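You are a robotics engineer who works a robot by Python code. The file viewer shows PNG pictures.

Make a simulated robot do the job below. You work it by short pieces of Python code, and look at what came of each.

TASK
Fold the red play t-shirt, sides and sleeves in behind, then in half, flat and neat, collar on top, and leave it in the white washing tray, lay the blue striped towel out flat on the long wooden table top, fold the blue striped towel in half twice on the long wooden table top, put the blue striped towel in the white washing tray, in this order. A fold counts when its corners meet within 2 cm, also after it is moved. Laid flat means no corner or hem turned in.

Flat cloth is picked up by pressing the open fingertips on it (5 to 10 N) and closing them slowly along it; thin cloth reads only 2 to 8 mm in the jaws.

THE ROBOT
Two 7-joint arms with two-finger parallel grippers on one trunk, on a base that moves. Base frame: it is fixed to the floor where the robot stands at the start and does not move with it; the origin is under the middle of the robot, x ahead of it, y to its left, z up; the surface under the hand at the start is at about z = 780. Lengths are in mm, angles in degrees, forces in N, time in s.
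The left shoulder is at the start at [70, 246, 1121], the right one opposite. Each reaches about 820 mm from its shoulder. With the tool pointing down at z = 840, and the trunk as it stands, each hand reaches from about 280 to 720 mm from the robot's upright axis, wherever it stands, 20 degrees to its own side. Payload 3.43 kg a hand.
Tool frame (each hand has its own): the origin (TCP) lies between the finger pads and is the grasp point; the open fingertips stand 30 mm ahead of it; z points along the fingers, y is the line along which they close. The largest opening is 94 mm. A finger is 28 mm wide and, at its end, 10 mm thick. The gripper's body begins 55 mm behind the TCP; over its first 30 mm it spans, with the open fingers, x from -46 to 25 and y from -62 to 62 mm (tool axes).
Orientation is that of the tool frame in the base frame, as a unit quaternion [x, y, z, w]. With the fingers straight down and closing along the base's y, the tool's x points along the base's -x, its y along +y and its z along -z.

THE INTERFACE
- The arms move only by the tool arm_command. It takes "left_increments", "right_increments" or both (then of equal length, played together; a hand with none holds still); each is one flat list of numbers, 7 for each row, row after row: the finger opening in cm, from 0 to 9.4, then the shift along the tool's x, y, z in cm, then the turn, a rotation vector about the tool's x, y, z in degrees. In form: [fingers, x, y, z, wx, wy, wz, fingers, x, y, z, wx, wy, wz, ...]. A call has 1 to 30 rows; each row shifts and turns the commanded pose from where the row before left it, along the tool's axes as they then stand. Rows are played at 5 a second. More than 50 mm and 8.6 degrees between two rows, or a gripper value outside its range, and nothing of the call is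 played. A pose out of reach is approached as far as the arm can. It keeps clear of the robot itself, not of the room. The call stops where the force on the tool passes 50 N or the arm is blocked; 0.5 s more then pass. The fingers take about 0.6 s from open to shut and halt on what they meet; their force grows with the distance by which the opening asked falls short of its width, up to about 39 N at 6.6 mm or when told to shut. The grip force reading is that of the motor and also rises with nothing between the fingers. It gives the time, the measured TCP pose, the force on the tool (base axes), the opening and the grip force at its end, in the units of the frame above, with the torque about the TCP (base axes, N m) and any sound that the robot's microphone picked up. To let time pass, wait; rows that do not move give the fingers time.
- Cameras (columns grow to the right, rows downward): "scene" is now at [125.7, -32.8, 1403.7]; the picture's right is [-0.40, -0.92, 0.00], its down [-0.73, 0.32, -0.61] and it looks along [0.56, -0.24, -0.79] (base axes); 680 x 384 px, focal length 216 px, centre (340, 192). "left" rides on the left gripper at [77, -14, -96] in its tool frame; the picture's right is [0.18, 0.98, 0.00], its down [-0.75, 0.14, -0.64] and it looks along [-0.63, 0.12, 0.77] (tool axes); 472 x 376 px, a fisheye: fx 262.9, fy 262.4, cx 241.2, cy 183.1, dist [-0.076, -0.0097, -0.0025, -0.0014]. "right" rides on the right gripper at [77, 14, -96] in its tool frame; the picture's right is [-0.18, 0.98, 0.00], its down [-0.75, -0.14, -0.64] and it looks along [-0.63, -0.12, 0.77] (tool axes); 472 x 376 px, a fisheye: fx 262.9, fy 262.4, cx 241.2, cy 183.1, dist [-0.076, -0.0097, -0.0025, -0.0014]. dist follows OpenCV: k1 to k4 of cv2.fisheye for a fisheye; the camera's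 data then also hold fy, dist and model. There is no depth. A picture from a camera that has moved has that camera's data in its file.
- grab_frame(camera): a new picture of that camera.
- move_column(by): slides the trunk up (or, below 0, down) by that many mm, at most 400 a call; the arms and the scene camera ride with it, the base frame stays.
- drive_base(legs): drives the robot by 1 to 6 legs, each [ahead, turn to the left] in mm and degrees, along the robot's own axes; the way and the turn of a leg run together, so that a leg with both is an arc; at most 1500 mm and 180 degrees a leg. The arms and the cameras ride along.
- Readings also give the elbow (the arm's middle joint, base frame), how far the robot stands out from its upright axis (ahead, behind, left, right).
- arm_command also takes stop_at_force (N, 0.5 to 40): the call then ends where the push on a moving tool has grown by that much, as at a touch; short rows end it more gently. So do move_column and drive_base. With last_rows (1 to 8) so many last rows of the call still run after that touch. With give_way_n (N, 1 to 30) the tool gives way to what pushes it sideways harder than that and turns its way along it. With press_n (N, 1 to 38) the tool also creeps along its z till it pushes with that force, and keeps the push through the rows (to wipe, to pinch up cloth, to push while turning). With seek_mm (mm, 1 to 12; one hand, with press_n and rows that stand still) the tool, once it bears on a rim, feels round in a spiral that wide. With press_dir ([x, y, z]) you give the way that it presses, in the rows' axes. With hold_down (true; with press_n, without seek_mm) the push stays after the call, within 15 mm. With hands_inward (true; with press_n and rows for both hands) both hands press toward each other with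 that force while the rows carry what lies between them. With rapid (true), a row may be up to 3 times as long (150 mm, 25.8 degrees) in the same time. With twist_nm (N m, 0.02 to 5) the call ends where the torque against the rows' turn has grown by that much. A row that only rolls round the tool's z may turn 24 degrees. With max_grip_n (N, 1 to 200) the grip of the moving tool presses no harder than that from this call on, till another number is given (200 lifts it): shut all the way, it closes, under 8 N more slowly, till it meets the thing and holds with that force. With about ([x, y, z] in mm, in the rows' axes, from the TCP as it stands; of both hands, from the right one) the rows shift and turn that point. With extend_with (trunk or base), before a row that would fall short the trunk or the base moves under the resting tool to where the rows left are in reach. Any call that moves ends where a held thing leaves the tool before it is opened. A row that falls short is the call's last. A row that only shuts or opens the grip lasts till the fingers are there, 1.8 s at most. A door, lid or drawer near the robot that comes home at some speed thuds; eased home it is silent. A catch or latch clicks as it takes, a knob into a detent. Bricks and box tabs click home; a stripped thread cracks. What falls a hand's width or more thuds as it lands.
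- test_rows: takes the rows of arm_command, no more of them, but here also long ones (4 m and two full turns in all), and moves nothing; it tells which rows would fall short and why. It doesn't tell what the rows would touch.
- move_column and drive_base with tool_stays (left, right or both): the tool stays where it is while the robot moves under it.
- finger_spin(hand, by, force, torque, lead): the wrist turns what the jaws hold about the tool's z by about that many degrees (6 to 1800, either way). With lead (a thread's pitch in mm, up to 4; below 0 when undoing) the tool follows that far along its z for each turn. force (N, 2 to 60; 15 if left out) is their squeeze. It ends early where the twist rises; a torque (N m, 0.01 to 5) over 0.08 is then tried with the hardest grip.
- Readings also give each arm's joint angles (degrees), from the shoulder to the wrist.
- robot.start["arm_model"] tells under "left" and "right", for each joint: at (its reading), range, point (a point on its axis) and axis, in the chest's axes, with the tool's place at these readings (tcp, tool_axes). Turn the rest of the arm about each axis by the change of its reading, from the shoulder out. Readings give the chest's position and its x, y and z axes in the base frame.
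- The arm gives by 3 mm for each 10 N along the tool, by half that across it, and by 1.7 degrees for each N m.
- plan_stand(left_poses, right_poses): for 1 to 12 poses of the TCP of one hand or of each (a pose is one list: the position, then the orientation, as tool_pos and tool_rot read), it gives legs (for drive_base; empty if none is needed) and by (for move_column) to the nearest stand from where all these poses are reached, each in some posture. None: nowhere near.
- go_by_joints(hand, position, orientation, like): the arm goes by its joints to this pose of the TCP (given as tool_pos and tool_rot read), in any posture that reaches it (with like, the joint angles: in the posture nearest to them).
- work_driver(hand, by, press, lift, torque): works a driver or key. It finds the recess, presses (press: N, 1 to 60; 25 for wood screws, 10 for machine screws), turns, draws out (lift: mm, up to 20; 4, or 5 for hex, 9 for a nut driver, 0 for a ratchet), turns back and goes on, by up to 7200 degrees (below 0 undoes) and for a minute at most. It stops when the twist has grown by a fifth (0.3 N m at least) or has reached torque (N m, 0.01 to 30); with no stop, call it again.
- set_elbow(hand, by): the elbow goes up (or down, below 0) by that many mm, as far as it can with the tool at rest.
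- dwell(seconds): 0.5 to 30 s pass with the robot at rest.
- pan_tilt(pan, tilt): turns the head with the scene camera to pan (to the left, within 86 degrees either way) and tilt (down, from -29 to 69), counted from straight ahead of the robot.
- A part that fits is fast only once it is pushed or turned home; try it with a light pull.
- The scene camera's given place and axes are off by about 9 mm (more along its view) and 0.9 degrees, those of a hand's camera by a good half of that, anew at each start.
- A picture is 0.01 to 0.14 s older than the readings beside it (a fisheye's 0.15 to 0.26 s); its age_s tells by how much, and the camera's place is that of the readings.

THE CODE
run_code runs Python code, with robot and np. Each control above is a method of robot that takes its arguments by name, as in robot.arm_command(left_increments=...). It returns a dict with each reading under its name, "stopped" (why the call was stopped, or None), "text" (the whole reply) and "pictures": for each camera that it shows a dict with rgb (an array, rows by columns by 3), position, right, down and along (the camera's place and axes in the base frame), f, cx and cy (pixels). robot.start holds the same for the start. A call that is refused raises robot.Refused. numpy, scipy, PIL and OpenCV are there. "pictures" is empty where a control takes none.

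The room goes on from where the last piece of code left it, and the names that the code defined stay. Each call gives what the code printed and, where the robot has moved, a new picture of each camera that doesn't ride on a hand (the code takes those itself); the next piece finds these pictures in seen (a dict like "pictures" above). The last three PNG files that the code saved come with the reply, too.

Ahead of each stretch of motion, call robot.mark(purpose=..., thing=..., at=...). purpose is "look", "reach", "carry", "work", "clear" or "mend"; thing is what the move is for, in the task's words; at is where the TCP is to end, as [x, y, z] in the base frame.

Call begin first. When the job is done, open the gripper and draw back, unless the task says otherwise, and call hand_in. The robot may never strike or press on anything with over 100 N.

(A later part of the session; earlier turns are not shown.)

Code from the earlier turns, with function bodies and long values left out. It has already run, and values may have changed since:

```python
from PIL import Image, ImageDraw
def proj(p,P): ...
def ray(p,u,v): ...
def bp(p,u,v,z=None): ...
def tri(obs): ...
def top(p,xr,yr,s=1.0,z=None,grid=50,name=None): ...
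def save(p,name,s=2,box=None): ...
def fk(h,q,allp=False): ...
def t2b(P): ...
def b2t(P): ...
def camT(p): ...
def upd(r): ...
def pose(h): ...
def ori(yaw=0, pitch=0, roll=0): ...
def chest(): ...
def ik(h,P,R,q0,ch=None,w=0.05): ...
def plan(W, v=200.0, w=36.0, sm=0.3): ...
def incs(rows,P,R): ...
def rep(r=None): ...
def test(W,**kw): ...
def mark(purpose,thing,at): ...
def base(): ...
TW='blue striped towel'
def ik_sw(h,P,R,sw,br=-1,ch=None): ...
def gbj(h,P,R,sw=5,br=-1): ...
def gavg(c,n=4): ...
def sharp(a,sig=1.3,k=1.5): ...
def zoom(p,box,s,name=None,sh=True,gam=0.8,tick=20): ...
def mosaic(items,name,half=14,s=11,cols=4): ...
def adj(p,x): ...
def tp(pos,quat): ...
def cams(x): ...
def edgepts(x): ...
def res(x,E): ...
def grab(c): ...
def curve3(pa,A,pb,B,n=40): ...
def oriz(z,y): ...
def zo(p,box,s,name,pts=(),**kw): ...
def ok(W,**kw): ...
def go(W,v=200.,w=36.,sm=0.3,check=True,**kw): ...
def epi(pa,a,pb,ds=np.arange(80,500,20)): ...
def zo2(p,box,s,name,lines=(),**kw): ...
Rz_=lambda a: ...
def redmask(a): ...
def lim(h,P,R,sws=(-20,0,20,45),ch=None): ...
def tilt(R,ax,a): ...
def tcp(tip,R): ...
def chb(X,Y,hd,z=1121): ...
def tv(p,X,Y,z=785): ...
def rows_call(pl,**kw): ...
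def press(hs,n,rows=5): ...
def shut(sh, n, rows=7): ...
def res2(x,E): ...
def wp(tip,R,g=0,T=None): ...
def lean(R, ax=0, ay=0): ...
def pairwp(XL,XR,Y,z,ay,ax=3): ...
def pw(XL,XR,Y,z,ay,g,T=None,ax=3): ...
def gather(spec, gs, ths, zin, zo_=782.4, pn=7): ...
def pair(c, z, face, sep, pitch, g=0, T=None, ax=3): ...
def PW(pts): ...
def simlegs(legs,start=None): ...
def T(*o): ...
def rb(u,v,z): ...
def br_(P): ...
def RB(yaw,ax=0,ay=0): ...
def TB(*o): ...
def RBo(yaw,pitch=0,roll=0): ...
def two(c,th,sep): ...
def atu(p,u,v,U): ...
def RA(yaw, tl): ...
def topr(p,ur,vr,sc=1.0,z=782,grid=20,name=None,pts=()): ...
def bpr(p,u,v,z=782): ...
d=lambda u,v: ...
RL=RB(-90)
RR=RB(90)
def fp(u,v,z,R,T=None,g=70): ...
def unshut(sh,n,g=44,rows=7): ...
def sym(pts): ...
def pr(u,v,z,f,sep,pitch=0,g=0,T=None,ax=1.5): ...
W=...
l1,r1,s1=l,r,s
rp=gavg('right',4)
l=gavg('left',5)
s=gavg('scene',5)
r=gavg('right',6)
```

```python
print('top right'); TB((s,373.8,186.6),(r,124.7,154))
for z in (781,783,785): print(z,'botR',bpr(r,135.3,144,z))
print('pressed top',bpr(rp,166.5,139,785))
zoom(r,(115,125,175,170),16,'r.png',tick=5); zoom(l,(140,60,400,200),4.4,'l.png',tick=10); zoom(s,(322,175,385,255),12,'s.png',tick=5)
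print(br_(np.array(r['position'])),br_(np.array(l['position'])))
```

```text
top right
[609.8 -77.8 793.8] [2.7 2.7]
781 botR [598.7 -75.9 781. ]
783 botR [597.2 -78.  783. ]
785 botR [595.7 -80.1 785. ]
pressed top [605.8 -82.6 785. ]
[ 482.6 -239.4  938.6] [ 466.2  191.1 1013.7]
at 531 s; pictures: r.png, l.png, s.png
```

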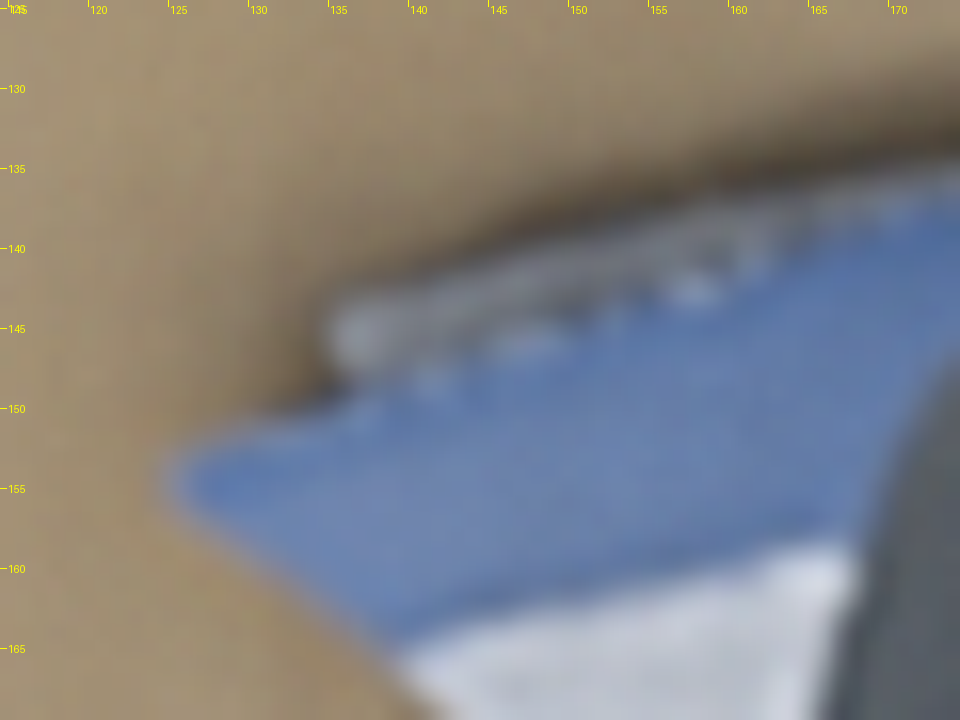

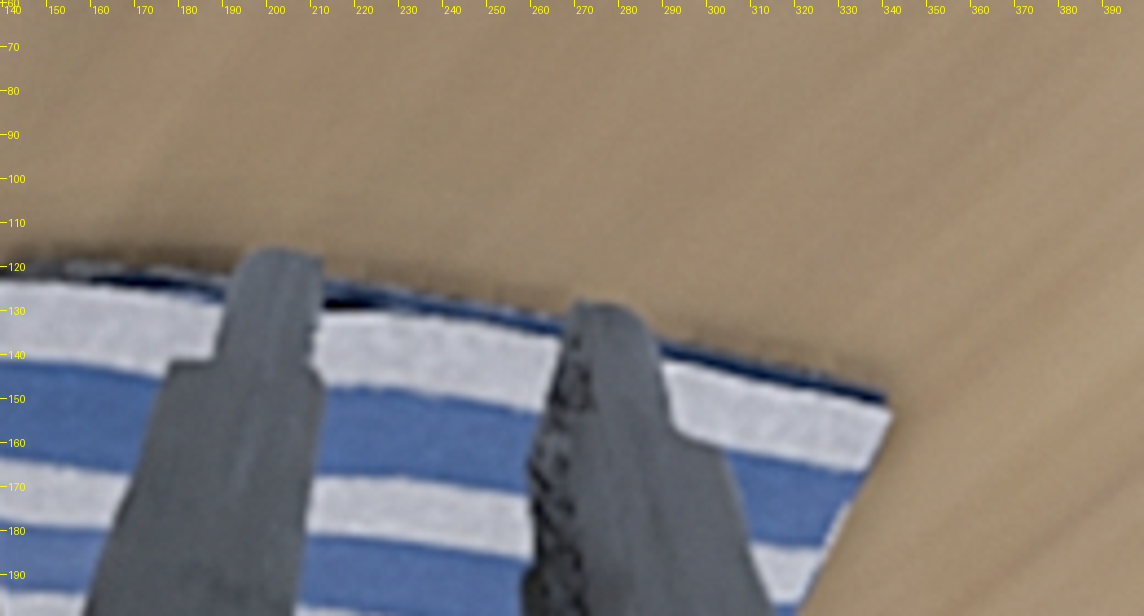

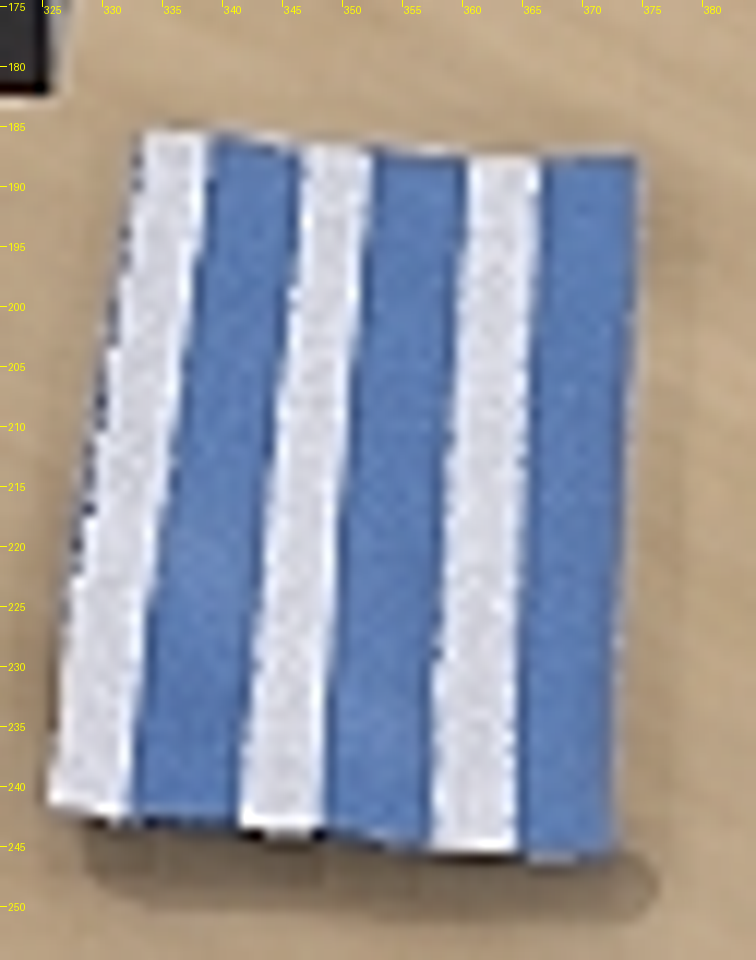

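```python
TB((s,325.5,241),(l1,173,102.5)); TB((s,372.3,245.3),(r1,294.5,116.5))
TB((l1,171.7,122.5),(s,332.3,242)); TB((r1,298.5,141.5),(s,364.5,245))
zoom(l1,(160,88,230,135),12,'l.png',tick=5,gam=0.6); zoom(r,(300,90,400,170),9,'r.png',tick=5,gam=0.7); zoom(l,(95,100,190,160),10,'s.png',tick=5,gam=0.6)
```

```text
[385.   67.5 799.8] [1.9 1.9]
[388.4 -75.1 793.6] [1.5 1.5]
[384.7  46.7 798.6] [1.5 1.5]
[386.2 -50.8 797.4] [0.4 0.4]
at 531 s; pictures: l.png, r.png, s.png
```

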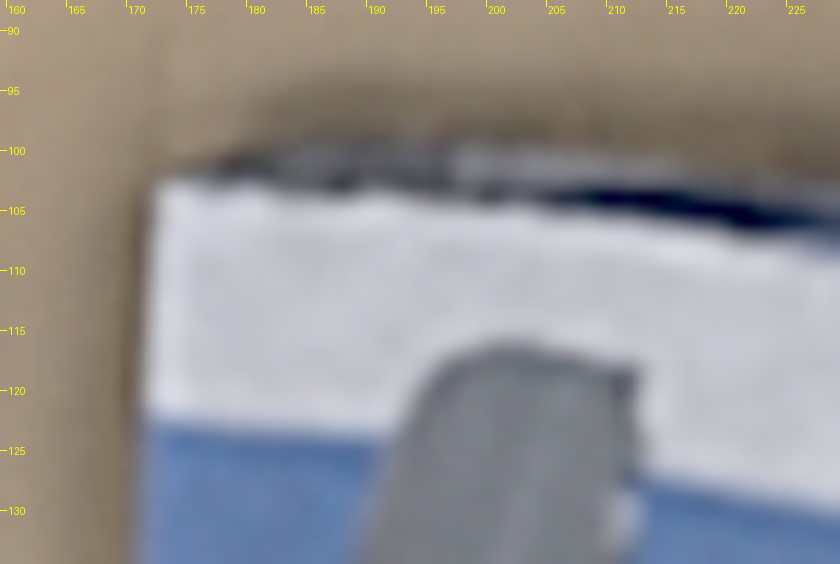

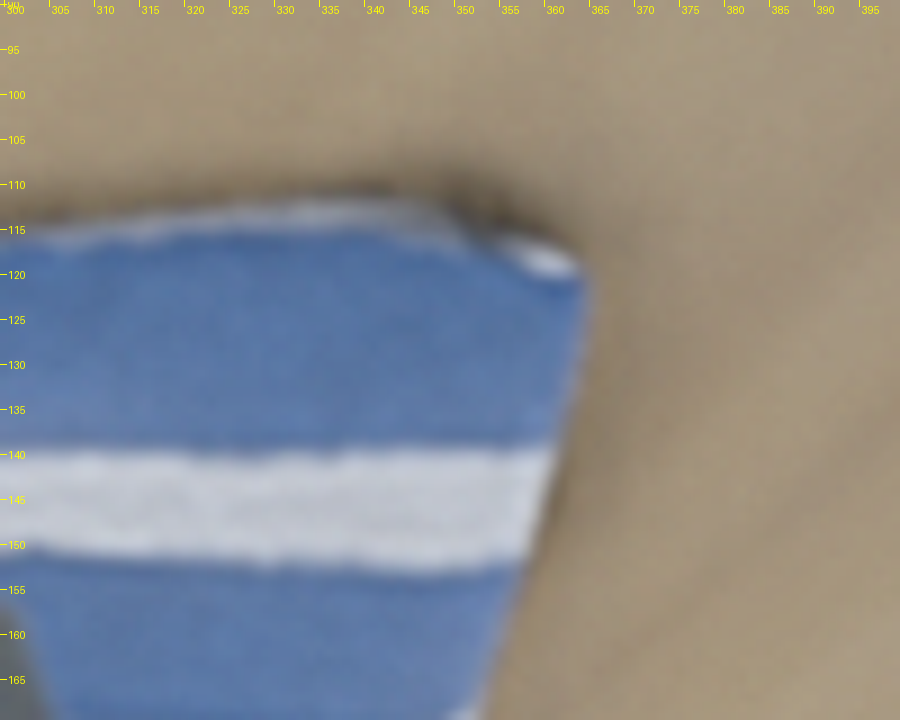

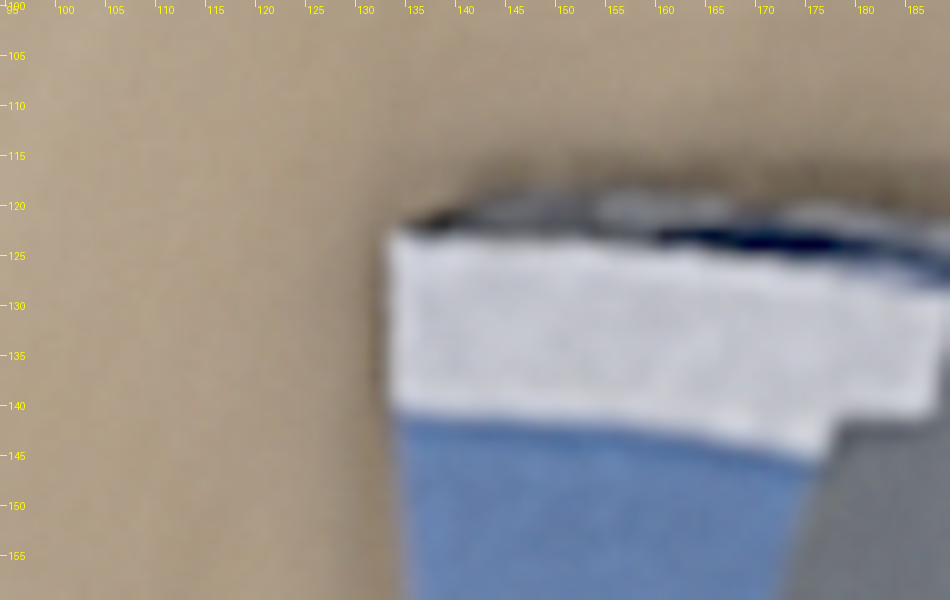

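```python
def sc(un,zn,g,p=32,T=None,sep=113):   # un,zn: inner tip edge of the near finger
    gg=max(g,3.5); return pr(un+gg/2*np.cos(np.radians(p)),-4,zn+gg/2*np.sin(np.radians(p)),0,sep,p,g,T,3)
A_=[pr(410,-4,870,0,160,18,34,None,3),sc(366,820,34),sc(384,788,34,T=0.7)]
mark('reach',TW,A_[-1][0][0])
go(PW(A_),v=120)
l=gavg('left',3); r=gavg('right',3)
Image.fromarray(np.hstack([np.array(zoom(l,(180,80,340,210),4)),np.array(zoom(r,(130,80,290,210),4))])).save('r.png')
```

```text
left [148.7  77.1 822. ] z [0.49, 0.22, -0.84] y [0.74, 0.42, 0.53] open 33.3 grip 0.1 F [-0.3  1.   0.9] q [84, 32, 67, 131, -115, -96, 48] el [ -66.   330.9 1084. ]
right [206.  -23.9 822.6] z [0.43, 0.3, -0.85] y [-0.74, -0.43, -0.53] open 35.7 grip 0.0 F [ 0.7 -1.  -0.4] q [134, -10, 33, 132, -121, -45, 78] el [ 180.5 -175.1 1302. ]
at 534 s; pictures: scene, r.png
```

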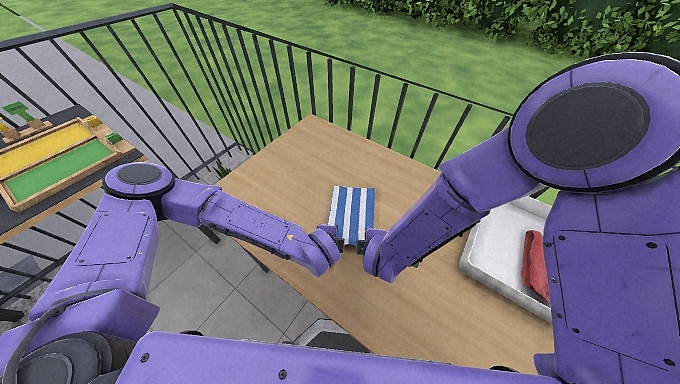

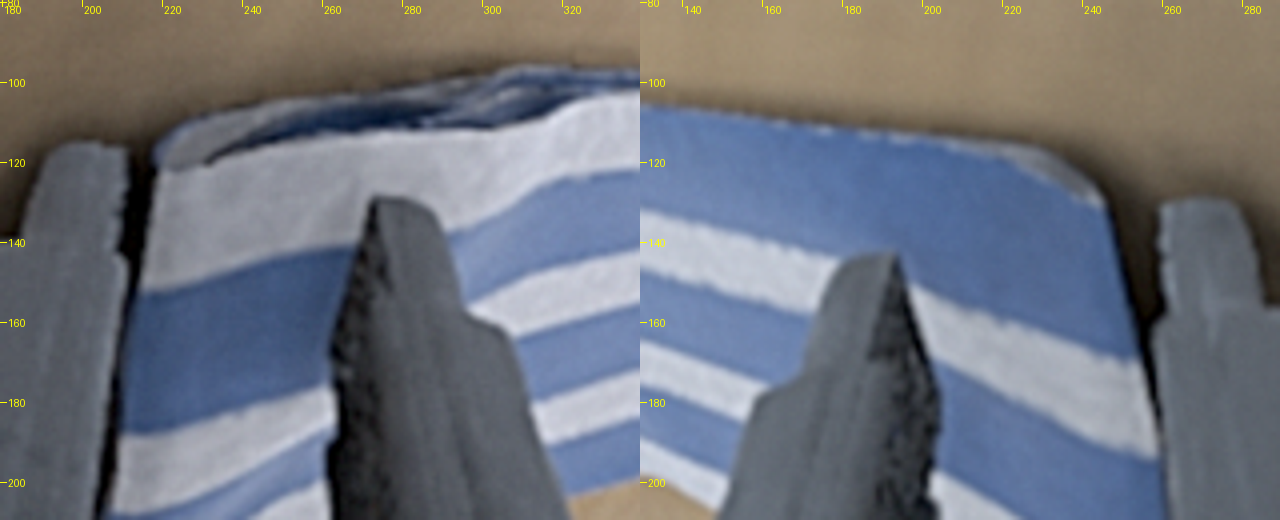

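```python
go(PW([sc(391,787.5,20,T=0.6),sc(398,787.5,8,T=0.6),sc(399,787.5,0,T=0.5)]),v=60)
l=gavg('left',3); r=gavg('right',3); s=gavg('scene',3)
Image.fromarray(np.hstack([np.array(zoom(l,(200,70,400,210),3.3)),np.array(zoom(r,(70,70,270,210),3.3))])).save('r.png')
topr(s,(340,660),(-130,120),2.4,name='s.png')
```

```text
left [150.9  78.6 816.4] z [0.49, 0.22, -0.84] y [0.73, 0.42, 0.54] open 4.8 grip 25.8 F [-0.4  2.1  6.5] q [84, 32, 67, 130, -116, -95, 47] el [ -65.7  329.9 1082. ]
right [207.5 -21.9 814. ] z [0.43, 0.31, -0.84] y [-0.74, -0.42, -0.53] open 4.5 grip 29.5 F [ 1.6 -0.4  1.2] q [132, -10, 32, 131, -123, -47, 80] el [ 187.8 -171.7 1292. ]
at 537 s; pictures: scene, r.png, s.png
```

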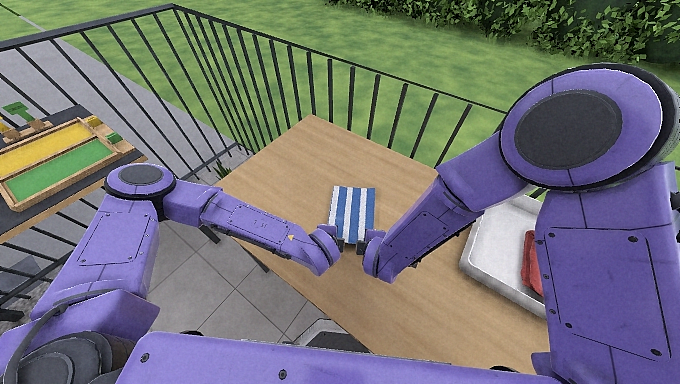

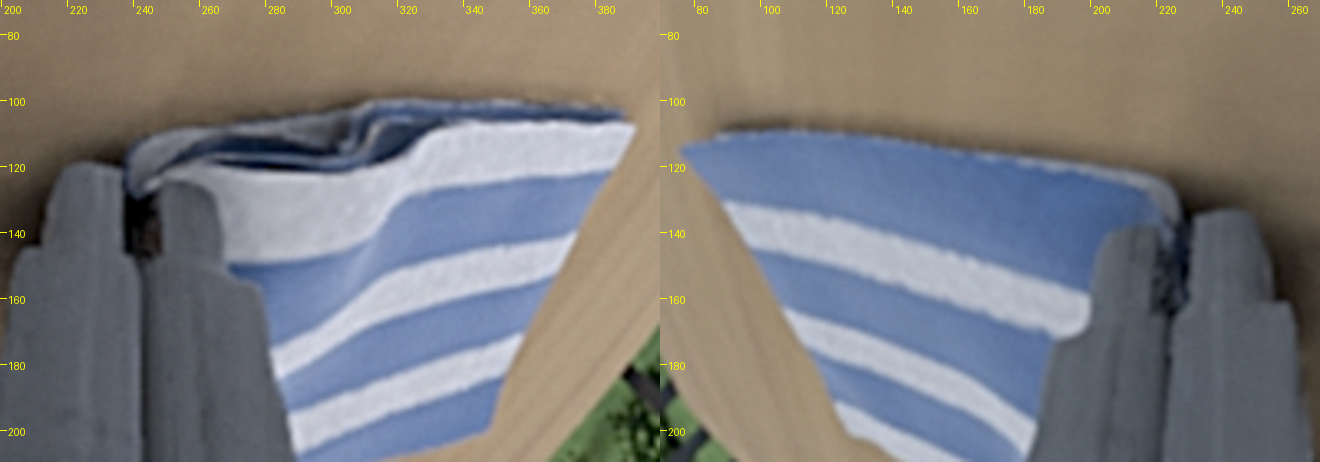

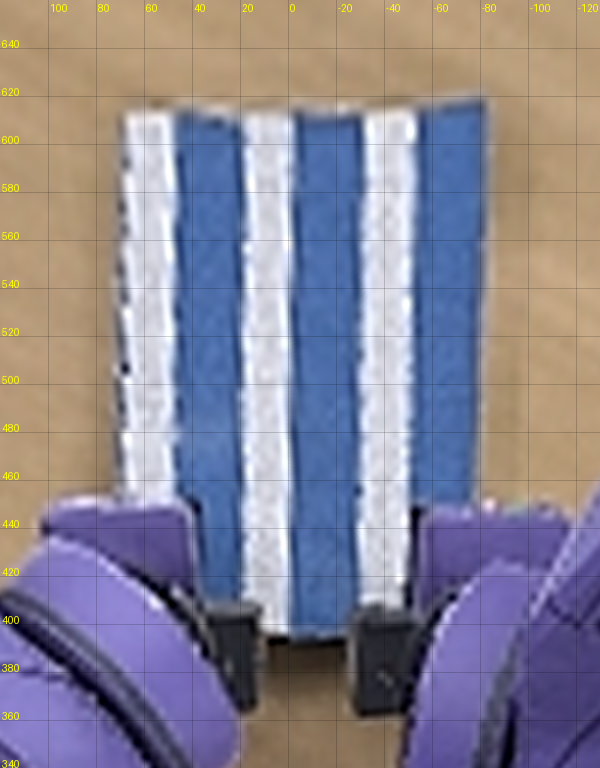

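```python
W=PW([pr(407,-4,810,0,113,31,0,None,3),pr(445,-4,880,0,113,27,0,None,3),pr(510,-4,980,0,113,22,0,None,3),pr(570,-4,1085,0,113,18,0,None,3)])
mark('carry',TW,[585,-288,1110])
go(W,v=150)
l=grab('left'); s=grab('scene'); r=grab('right')
zoom(s,(305,90,415,220),7,'s.png',tick=10)
Image.fromarray(np.hstack([np.array(zoom(l,(130,10,330,200),3.2)),np.array(zoom(r,(130,10,330,200),3.2))])).save('l.png')
print(simlegs([[0,-44],[80,0]]))
ch=chb(-79,-179,-14.3)
for c,z,p in (((600,-345),1075,25),((600,-345),990,25),((360,-343),797,20)):
    a,b=pair(c,z,0,113,p,0,None,3); lim('left',*a[:2],ch=ch,sws=(0,20,45)); lim('right',*b[:2],ch=ch,sws=(0,20,45))
```

```text
left [ 305.8  166.9 1109.4] z [0.29, 0.1, -0.95] y [0.83, 0.47, 0.3] open 2.7 grip 38.6 F [-0.3  0.3  0.1] q [110, 24, 91, 83, -51, -109, 5] el [ -41.8  294.5 1216. ]
right [ 361.3   63.9 1112.4] z [0.24, 0.2, -0.95] y [-0.83, -0.47, -0.31] open 4.5 grip 28.8 F [ 0.6 -0.2 -0.6] q [143, 14, 47, 86, -26, -75, -21] el [ 209.7 -289.7 1338. ]
[(-157, -159, -14.3), (-79, -179, -14.3)]
left [587.0, -287.0, 1102.0] sw0: e0 m33(j2) el[328, -6, 1191] | sw20: e0 m32(j2) el[315, -5, 1231] | sw45: e0 m27(j2) el[289, -22, 1273]
right [587.0, -403.0, 1102.0] sw0: e0 m31(j2) el[198, -516, 1192] | sw20: e0 m30(j2) el[190, -511, 1222] | sw45: e0 m26(j2) el[181, -490, 1254]
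left [587.0, -287.0, 1017.0] sw0: e0 m37(j2) el[337, 10, 1152] | sw20: e0 m35(j2) el[328, 6, 1199] | sw45: e0 m29(j2) el[304, -16, 1249]
right [587.0, -403.0, 1017.0] sw0: e0 m36(j2) el[198, -539, 1152] | sw20: e0 m34(j2) el[193, -532, 1191] | sw45: e0 m28(j2) el[187, -506, 1232]
left [350.0, -285.0, 825.0] sw0: e0 m35(j4) el[336, 50, 1072] | sw20: e0 m35(j4) el[339, 23, 1149] | sw45: e0 m26(j2) el[309, -29, 1231]
right [350.0, -401.0, 825.0] sw0: e0 m27(j4) el[88, -673, 1074] | sw20: e0 m27(j4) el[113, -657, 1155] | sw45: e0 m27(j4) el[138, -597, 1241]
at 543 s; pictures: scene, s.png, l.png
```

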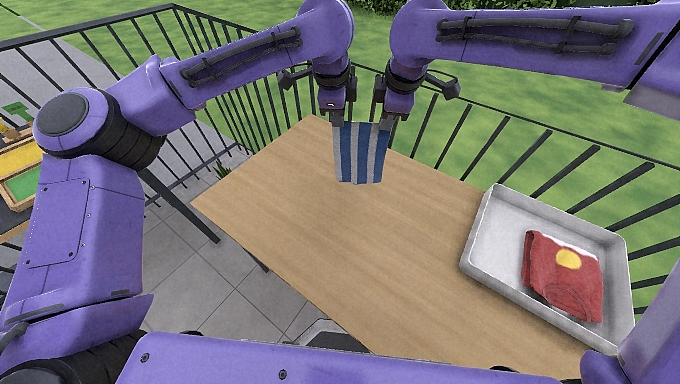

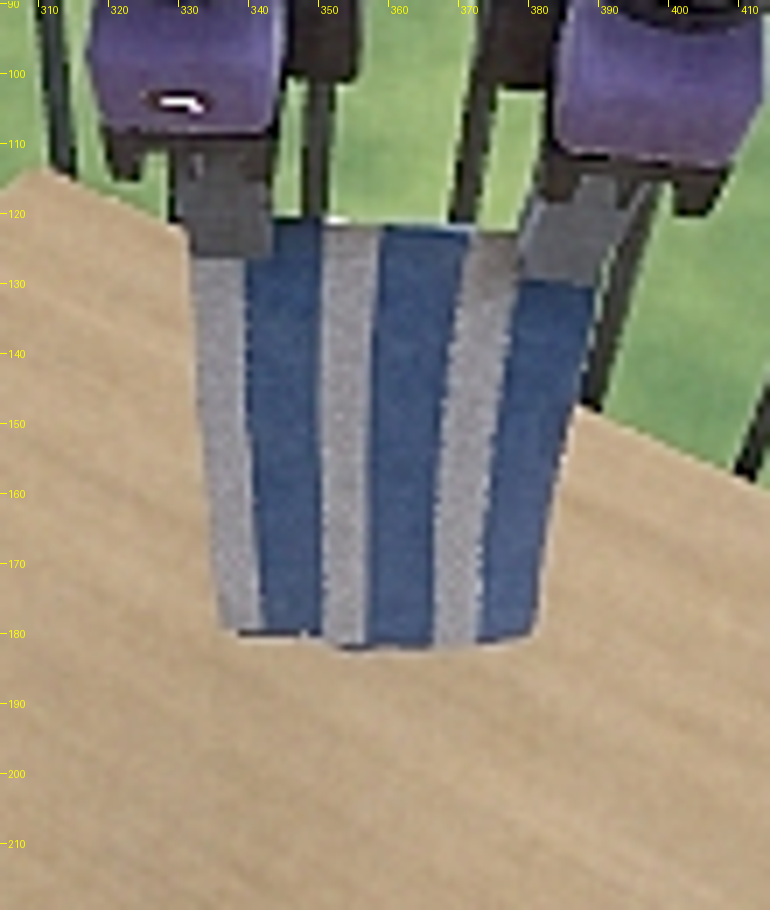

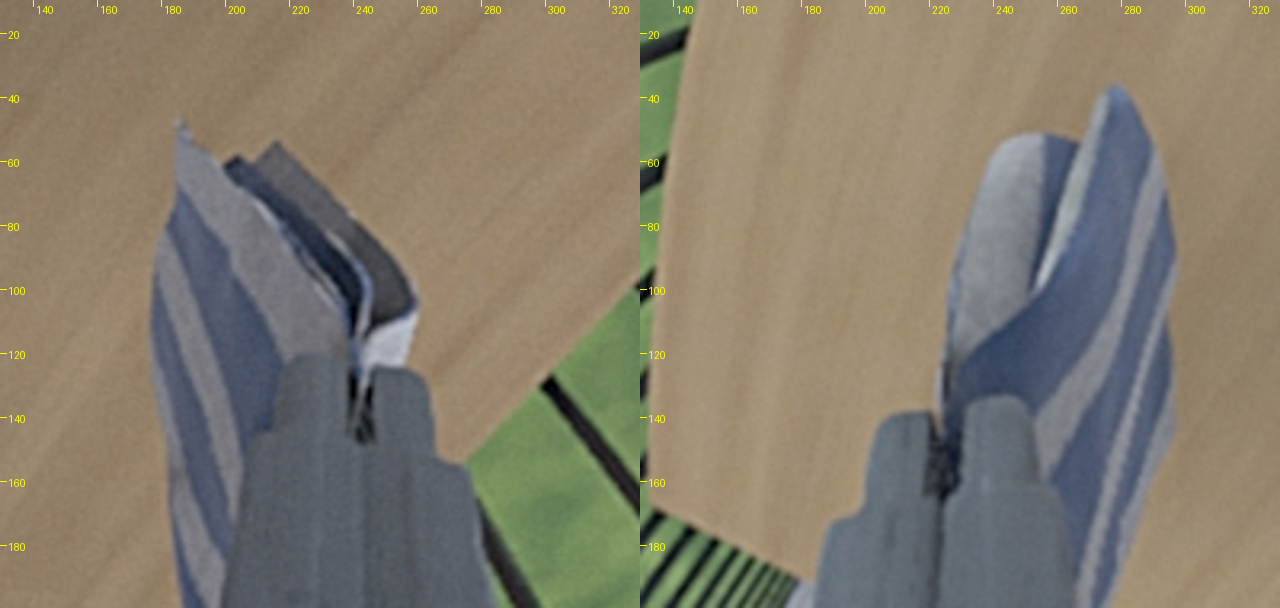

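```python
r=upd(robot.drive_base(legs=[[0,-45],[65,0]])); rep(r); print(base(),r['stopped'])
l=gavg('left',2); s=gavg('scene',3); r=gavg('right',2)
top(s,(280,660),(-640,-220),2.4,z=843,grid=20,name='s.png')
top(l,(280,660),(-460,-220),2.4,z=843,grid=20,name='l.png')
Image.fromarray(np.hstack([np.array(zoom(l,(0,0,472,260),1.5)),np.array(zoom(r,(0,0,472,260),1.5))])).save('r.png')
```

```text
left [ 462.1 -280.5 1108.6] z [0.27, -0.14, -0.95] y [0.92, -0.26, 0.3] open 2.7 grip 39.0 F [0.2 1.2 0.5] q [110, 24, 91, 83, -51, -109, 4] el [ 308.7   57.9 1216. ]
right [ 428.2 -392.4 1112. ] z [0.31, -0.03, -0.95] y [-0.91, 0.26, -0.31] open 4.5 grip 28.8 F [ 0.7 -1.1 -1.2] q [143, 14, 47, 86, -26, -75, -21] el [  68.7 -532.  1338. ]
(array([ -97.6, -178.2]), -15.599999999999998) None
at 551 s; pictures: scene, s.png, l.png, r.png
```

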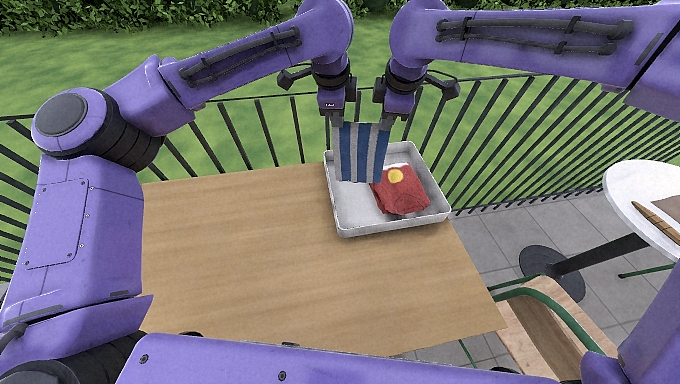

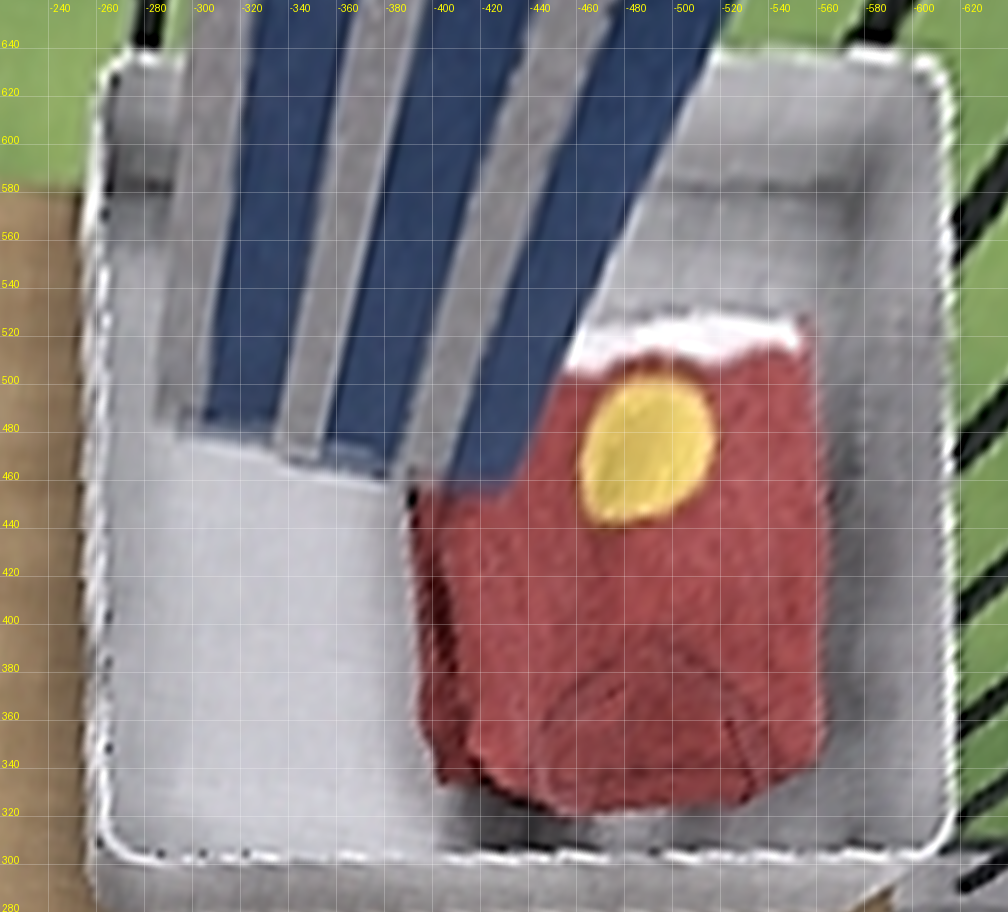

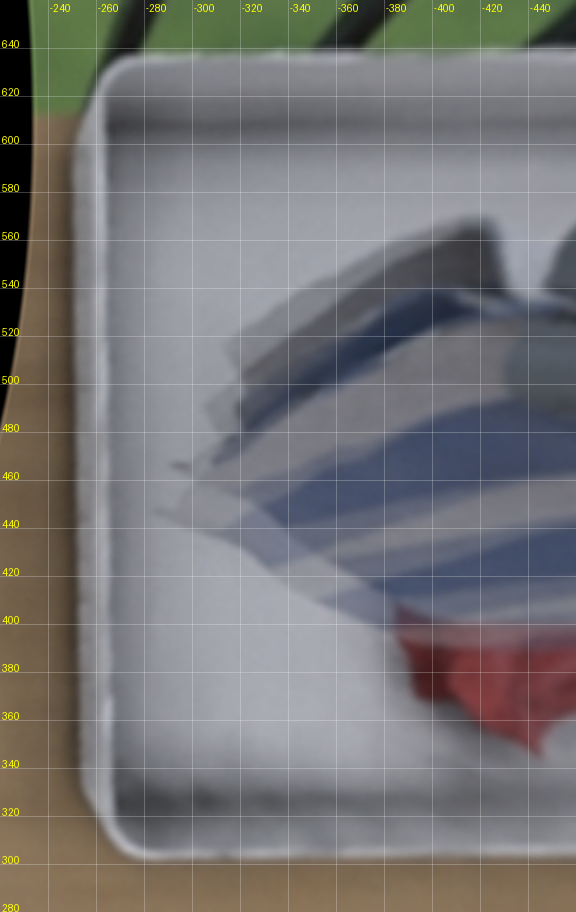

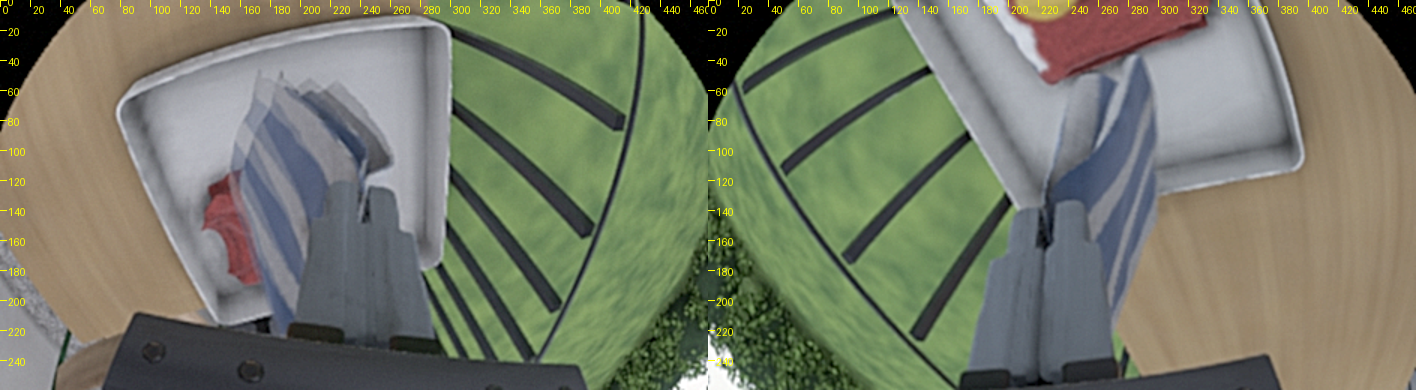

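```python
def pt(X,Y,z,p,g=0,T=None,f=0): return pair((X,Y),z,f,113,p,g,T,3)
W=PW([pt(545,-345,1088,22,f=-6),pt(598,-346,1080,24),pt(601,-346,1025,24,0,1.0)])
mark('carry',TW,[358,-285,825])
go(W,v=120)
l=grab('left'); s=grab('scene'); r=grab('right')
zoom(s,(300,90,460,240),6,'s.png',tick=10)
Image.fromarray(np.hstack([np.array(zoom(l,(100,0,340,220),2.8)),np.array(zoom(r,(130,0,370,220),2.8))])).save('l.png')
```

```text
left [ 588.5 -288.2 1052.7] z [0.4, -0.05, -0.91] y [0.91, -0.0, 0.4] open 2.7 grip 39.4 F [1.3 1.3 0.2] q [104, 11, 85, 54, -67, -97, -2] el [ 313.5   -9.8 1186. ]
right [ 588.9 -404.1 1053.2] z [0.41, 0.05, -0.91] y [-0.91, 0.0, -0.41] open 4.5 grip 29.4 F [ 0.7 -1.   0.1] q [111, -5, 51, 29, -25, -78, -56] el [ 180.  -459.7 1203. ]
at 556 s; pictures: scene, s.png, l.png
```

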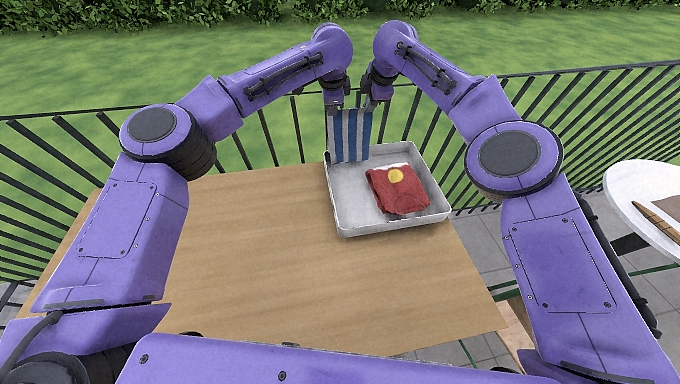

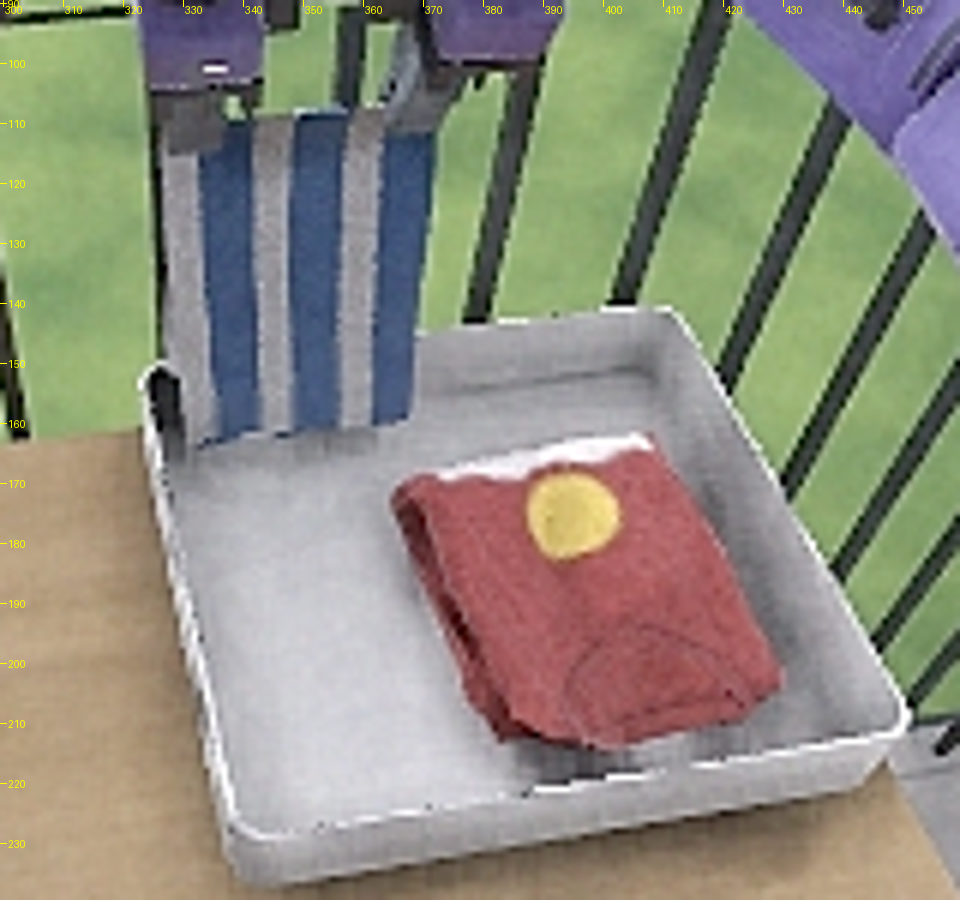

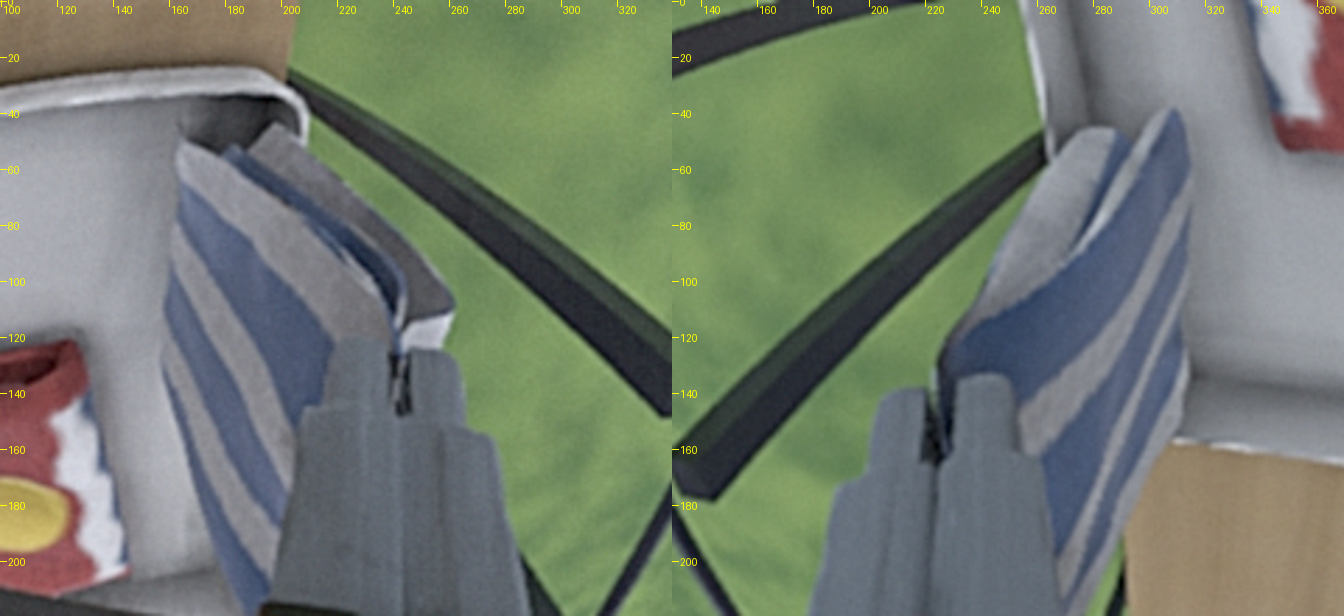

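```python
l=gavg('left',2); s=gavg('scene',3); r=gavg('right',2)
zoom(s,(318,140,378,175),16,'s.png',tick=5)
Image.fromarray(np.hstack([np.array(zoom(l,(145,25,225,85),8,tick=5)),np.array(zoom(r,(255,25,335,85),8,tick=5))])).save('l.png')
T((s,331,164),(l,163,46)); T((s,367.5,159),(r,308,38))
```

```text
[ 587.2 -284.9  817.2] [1.6 1.6]
[ 590.5 -426.   815.2] [0.6 0.6]
at 556 s; pictures: s.png, l.png
```

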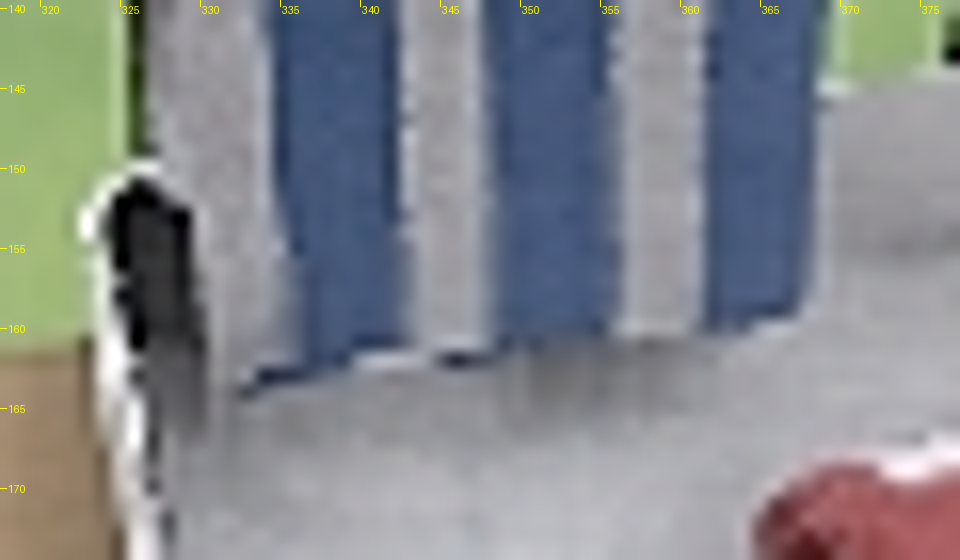

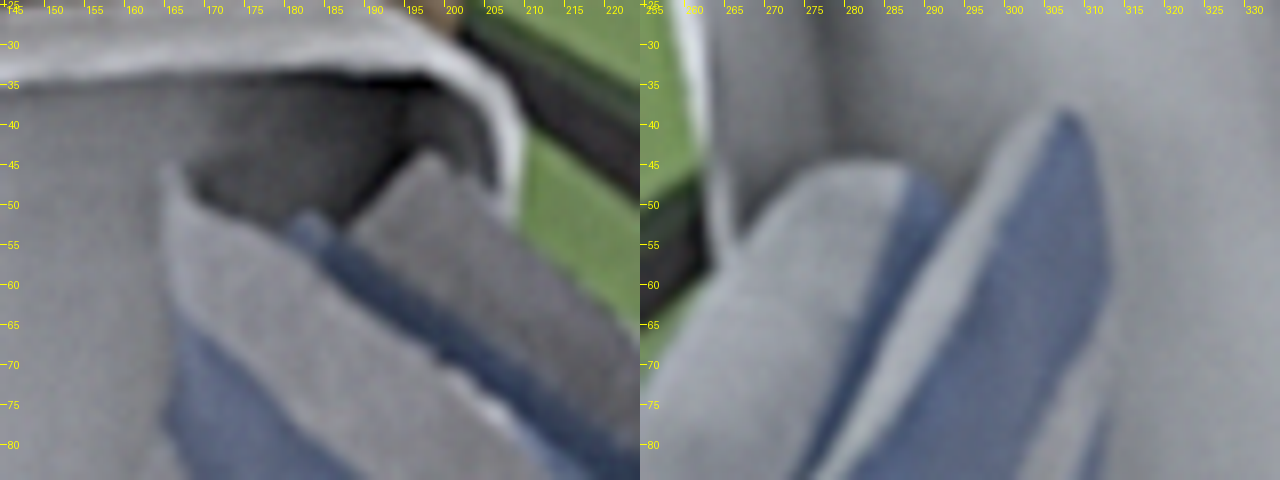

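```python
W=PW([pt(604,-338,1005,24),pt(587,-337,993,24),pt(565,-337,978,23),pt(508,-338,923,22),pt(440,-341,858,21),pt(392,-343,815,20),pt(371,-343,799,20)])
go(W,v=95)
l=gavg('left',3); s=gavg('scene',4); r=gavg('right',3)
zoom(s,(310,130,460,245),7,'s.png',tick=10)
zoom(l,(190,40,440,230),4,'l.png',tick=10); zoom(r,(30,40,280,230),4,'r.png',tick=10)
```

```text
left [ 360.7 -286.5  830.6] z [0.36, -0.05, -0.93] y [0.93, 0.0, 0.36] open 3.0 grip 38.6 F [ 2.3  1.3 11.3] q [92, 21, 70, 106, -90, -87, 43] el [ 325.2   39.  1118. ]
right [ 359.6 -401.6  827.4] z [0.34, 0.06, -0.94] y [-0.94, -0.0, -0.34] open 4.5 grip 29.4 F [ 1.8 -0.1  0. ] q [131, 0, 21, 110, -72, -14, -19] el [ 132.8 -489.5 1289. ]
at 561 s; pictures: scene, s.png, l.png, r.png
```

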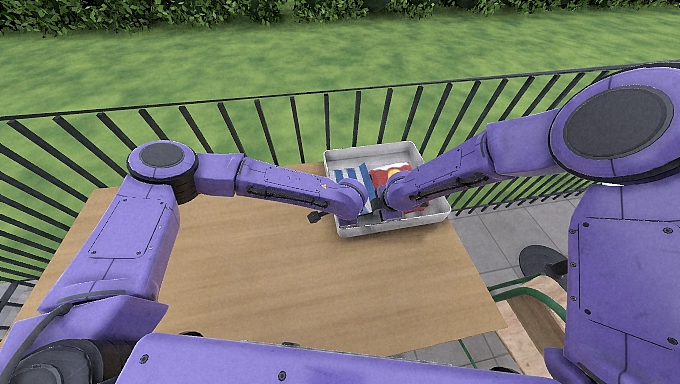

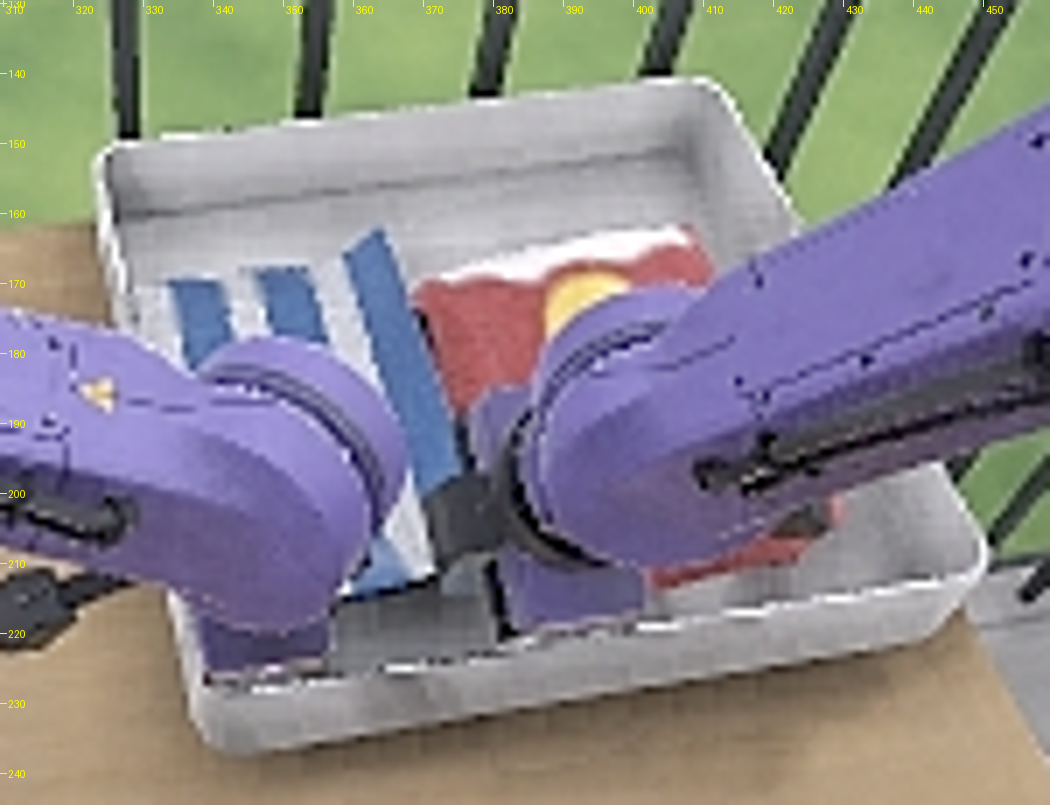

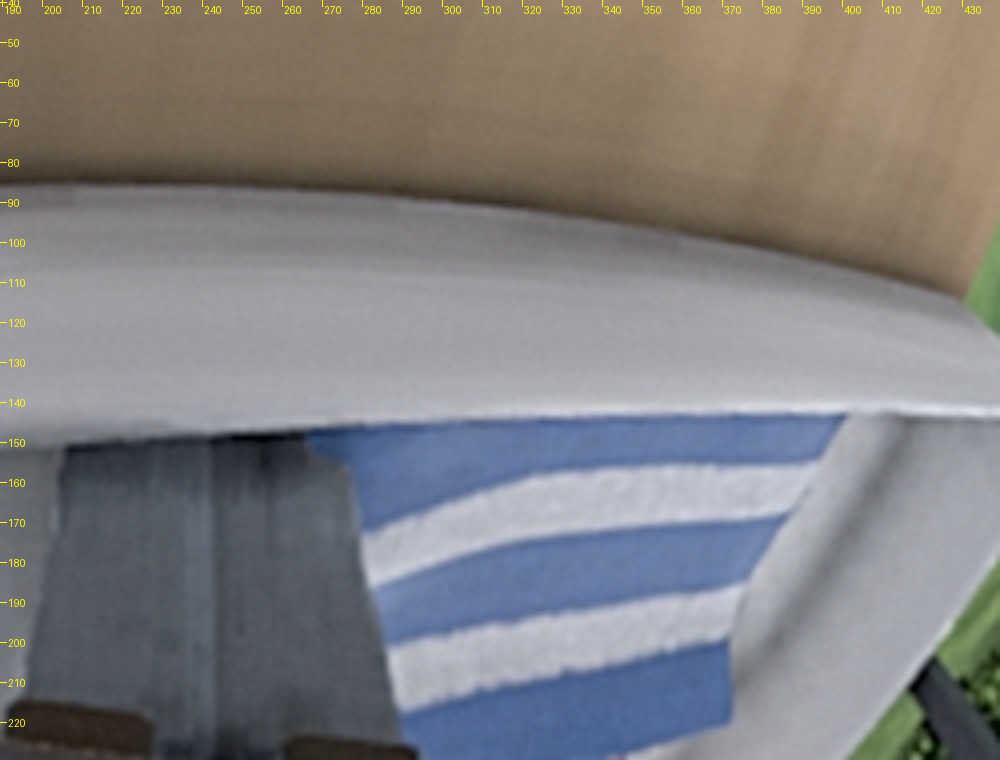

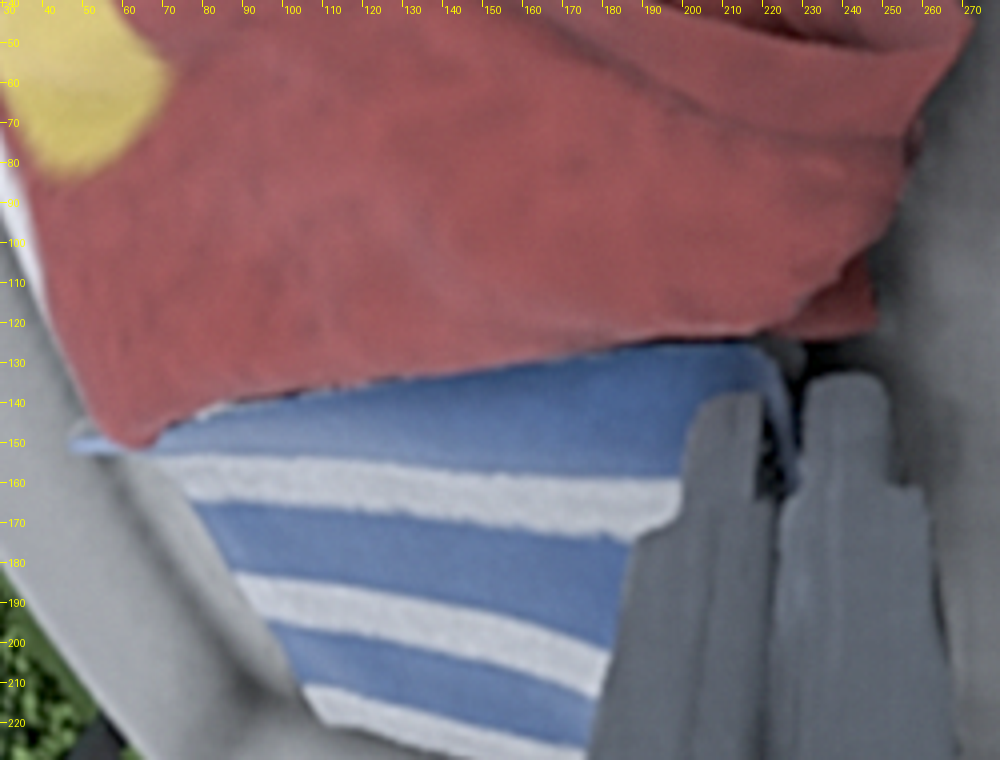

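```python
print(pose('left'));print(pose('right'))
```

```text
(array([ 360.7, -286.5,  830.6]), array([[ 0. ,  0.9,  0.4],
       [ 1. ,  0. , -0.1],
       [-0.1,  0.4, -0.9]]))
(array([ 359.6, -401.6,  827.4]), array([[ 0. , -0.9,  0.3],
       [-1. , -0. ,  0.1],
       [-0.1, -0.3, -0.9]]))
at 561 s; pictures: none, as the robot has not moved
```

```python
pl=gavg('left',3);prr=gavg('right',3);ps=gavg('scene',3)
zoom(pl,(0,0,472,376),2,'l.png');zoom(prr,(0,0,472,376),2,'r.png');zoom(ps,(0,0,680,384),2,'s.png')
rep()
```

```text
left [ 360.7 -286.5  830.6] z [0.36, -0.05, -0.93] y [0.93, 0.0, 0.36] open 3.0 grip 38.6 F [ 2.3  1.3 11.3] q [92, 21, 70, 106, -90, -87, 43] el [ 325.2   39.  1118. ]
right [ 359.6 -401.6  827.4] z [0.34, 0.06, -0.94] y [-0.94, -0.0, -0.34] open 4.5 grip 29.4 F [ 1.8 -0.1  0. ] q [131, 0, 21, 110, -72, -14, -19] el [ 132.8 -489.5 1289. ]
at 561 s; pictures: l.png, r.png, s.png
```

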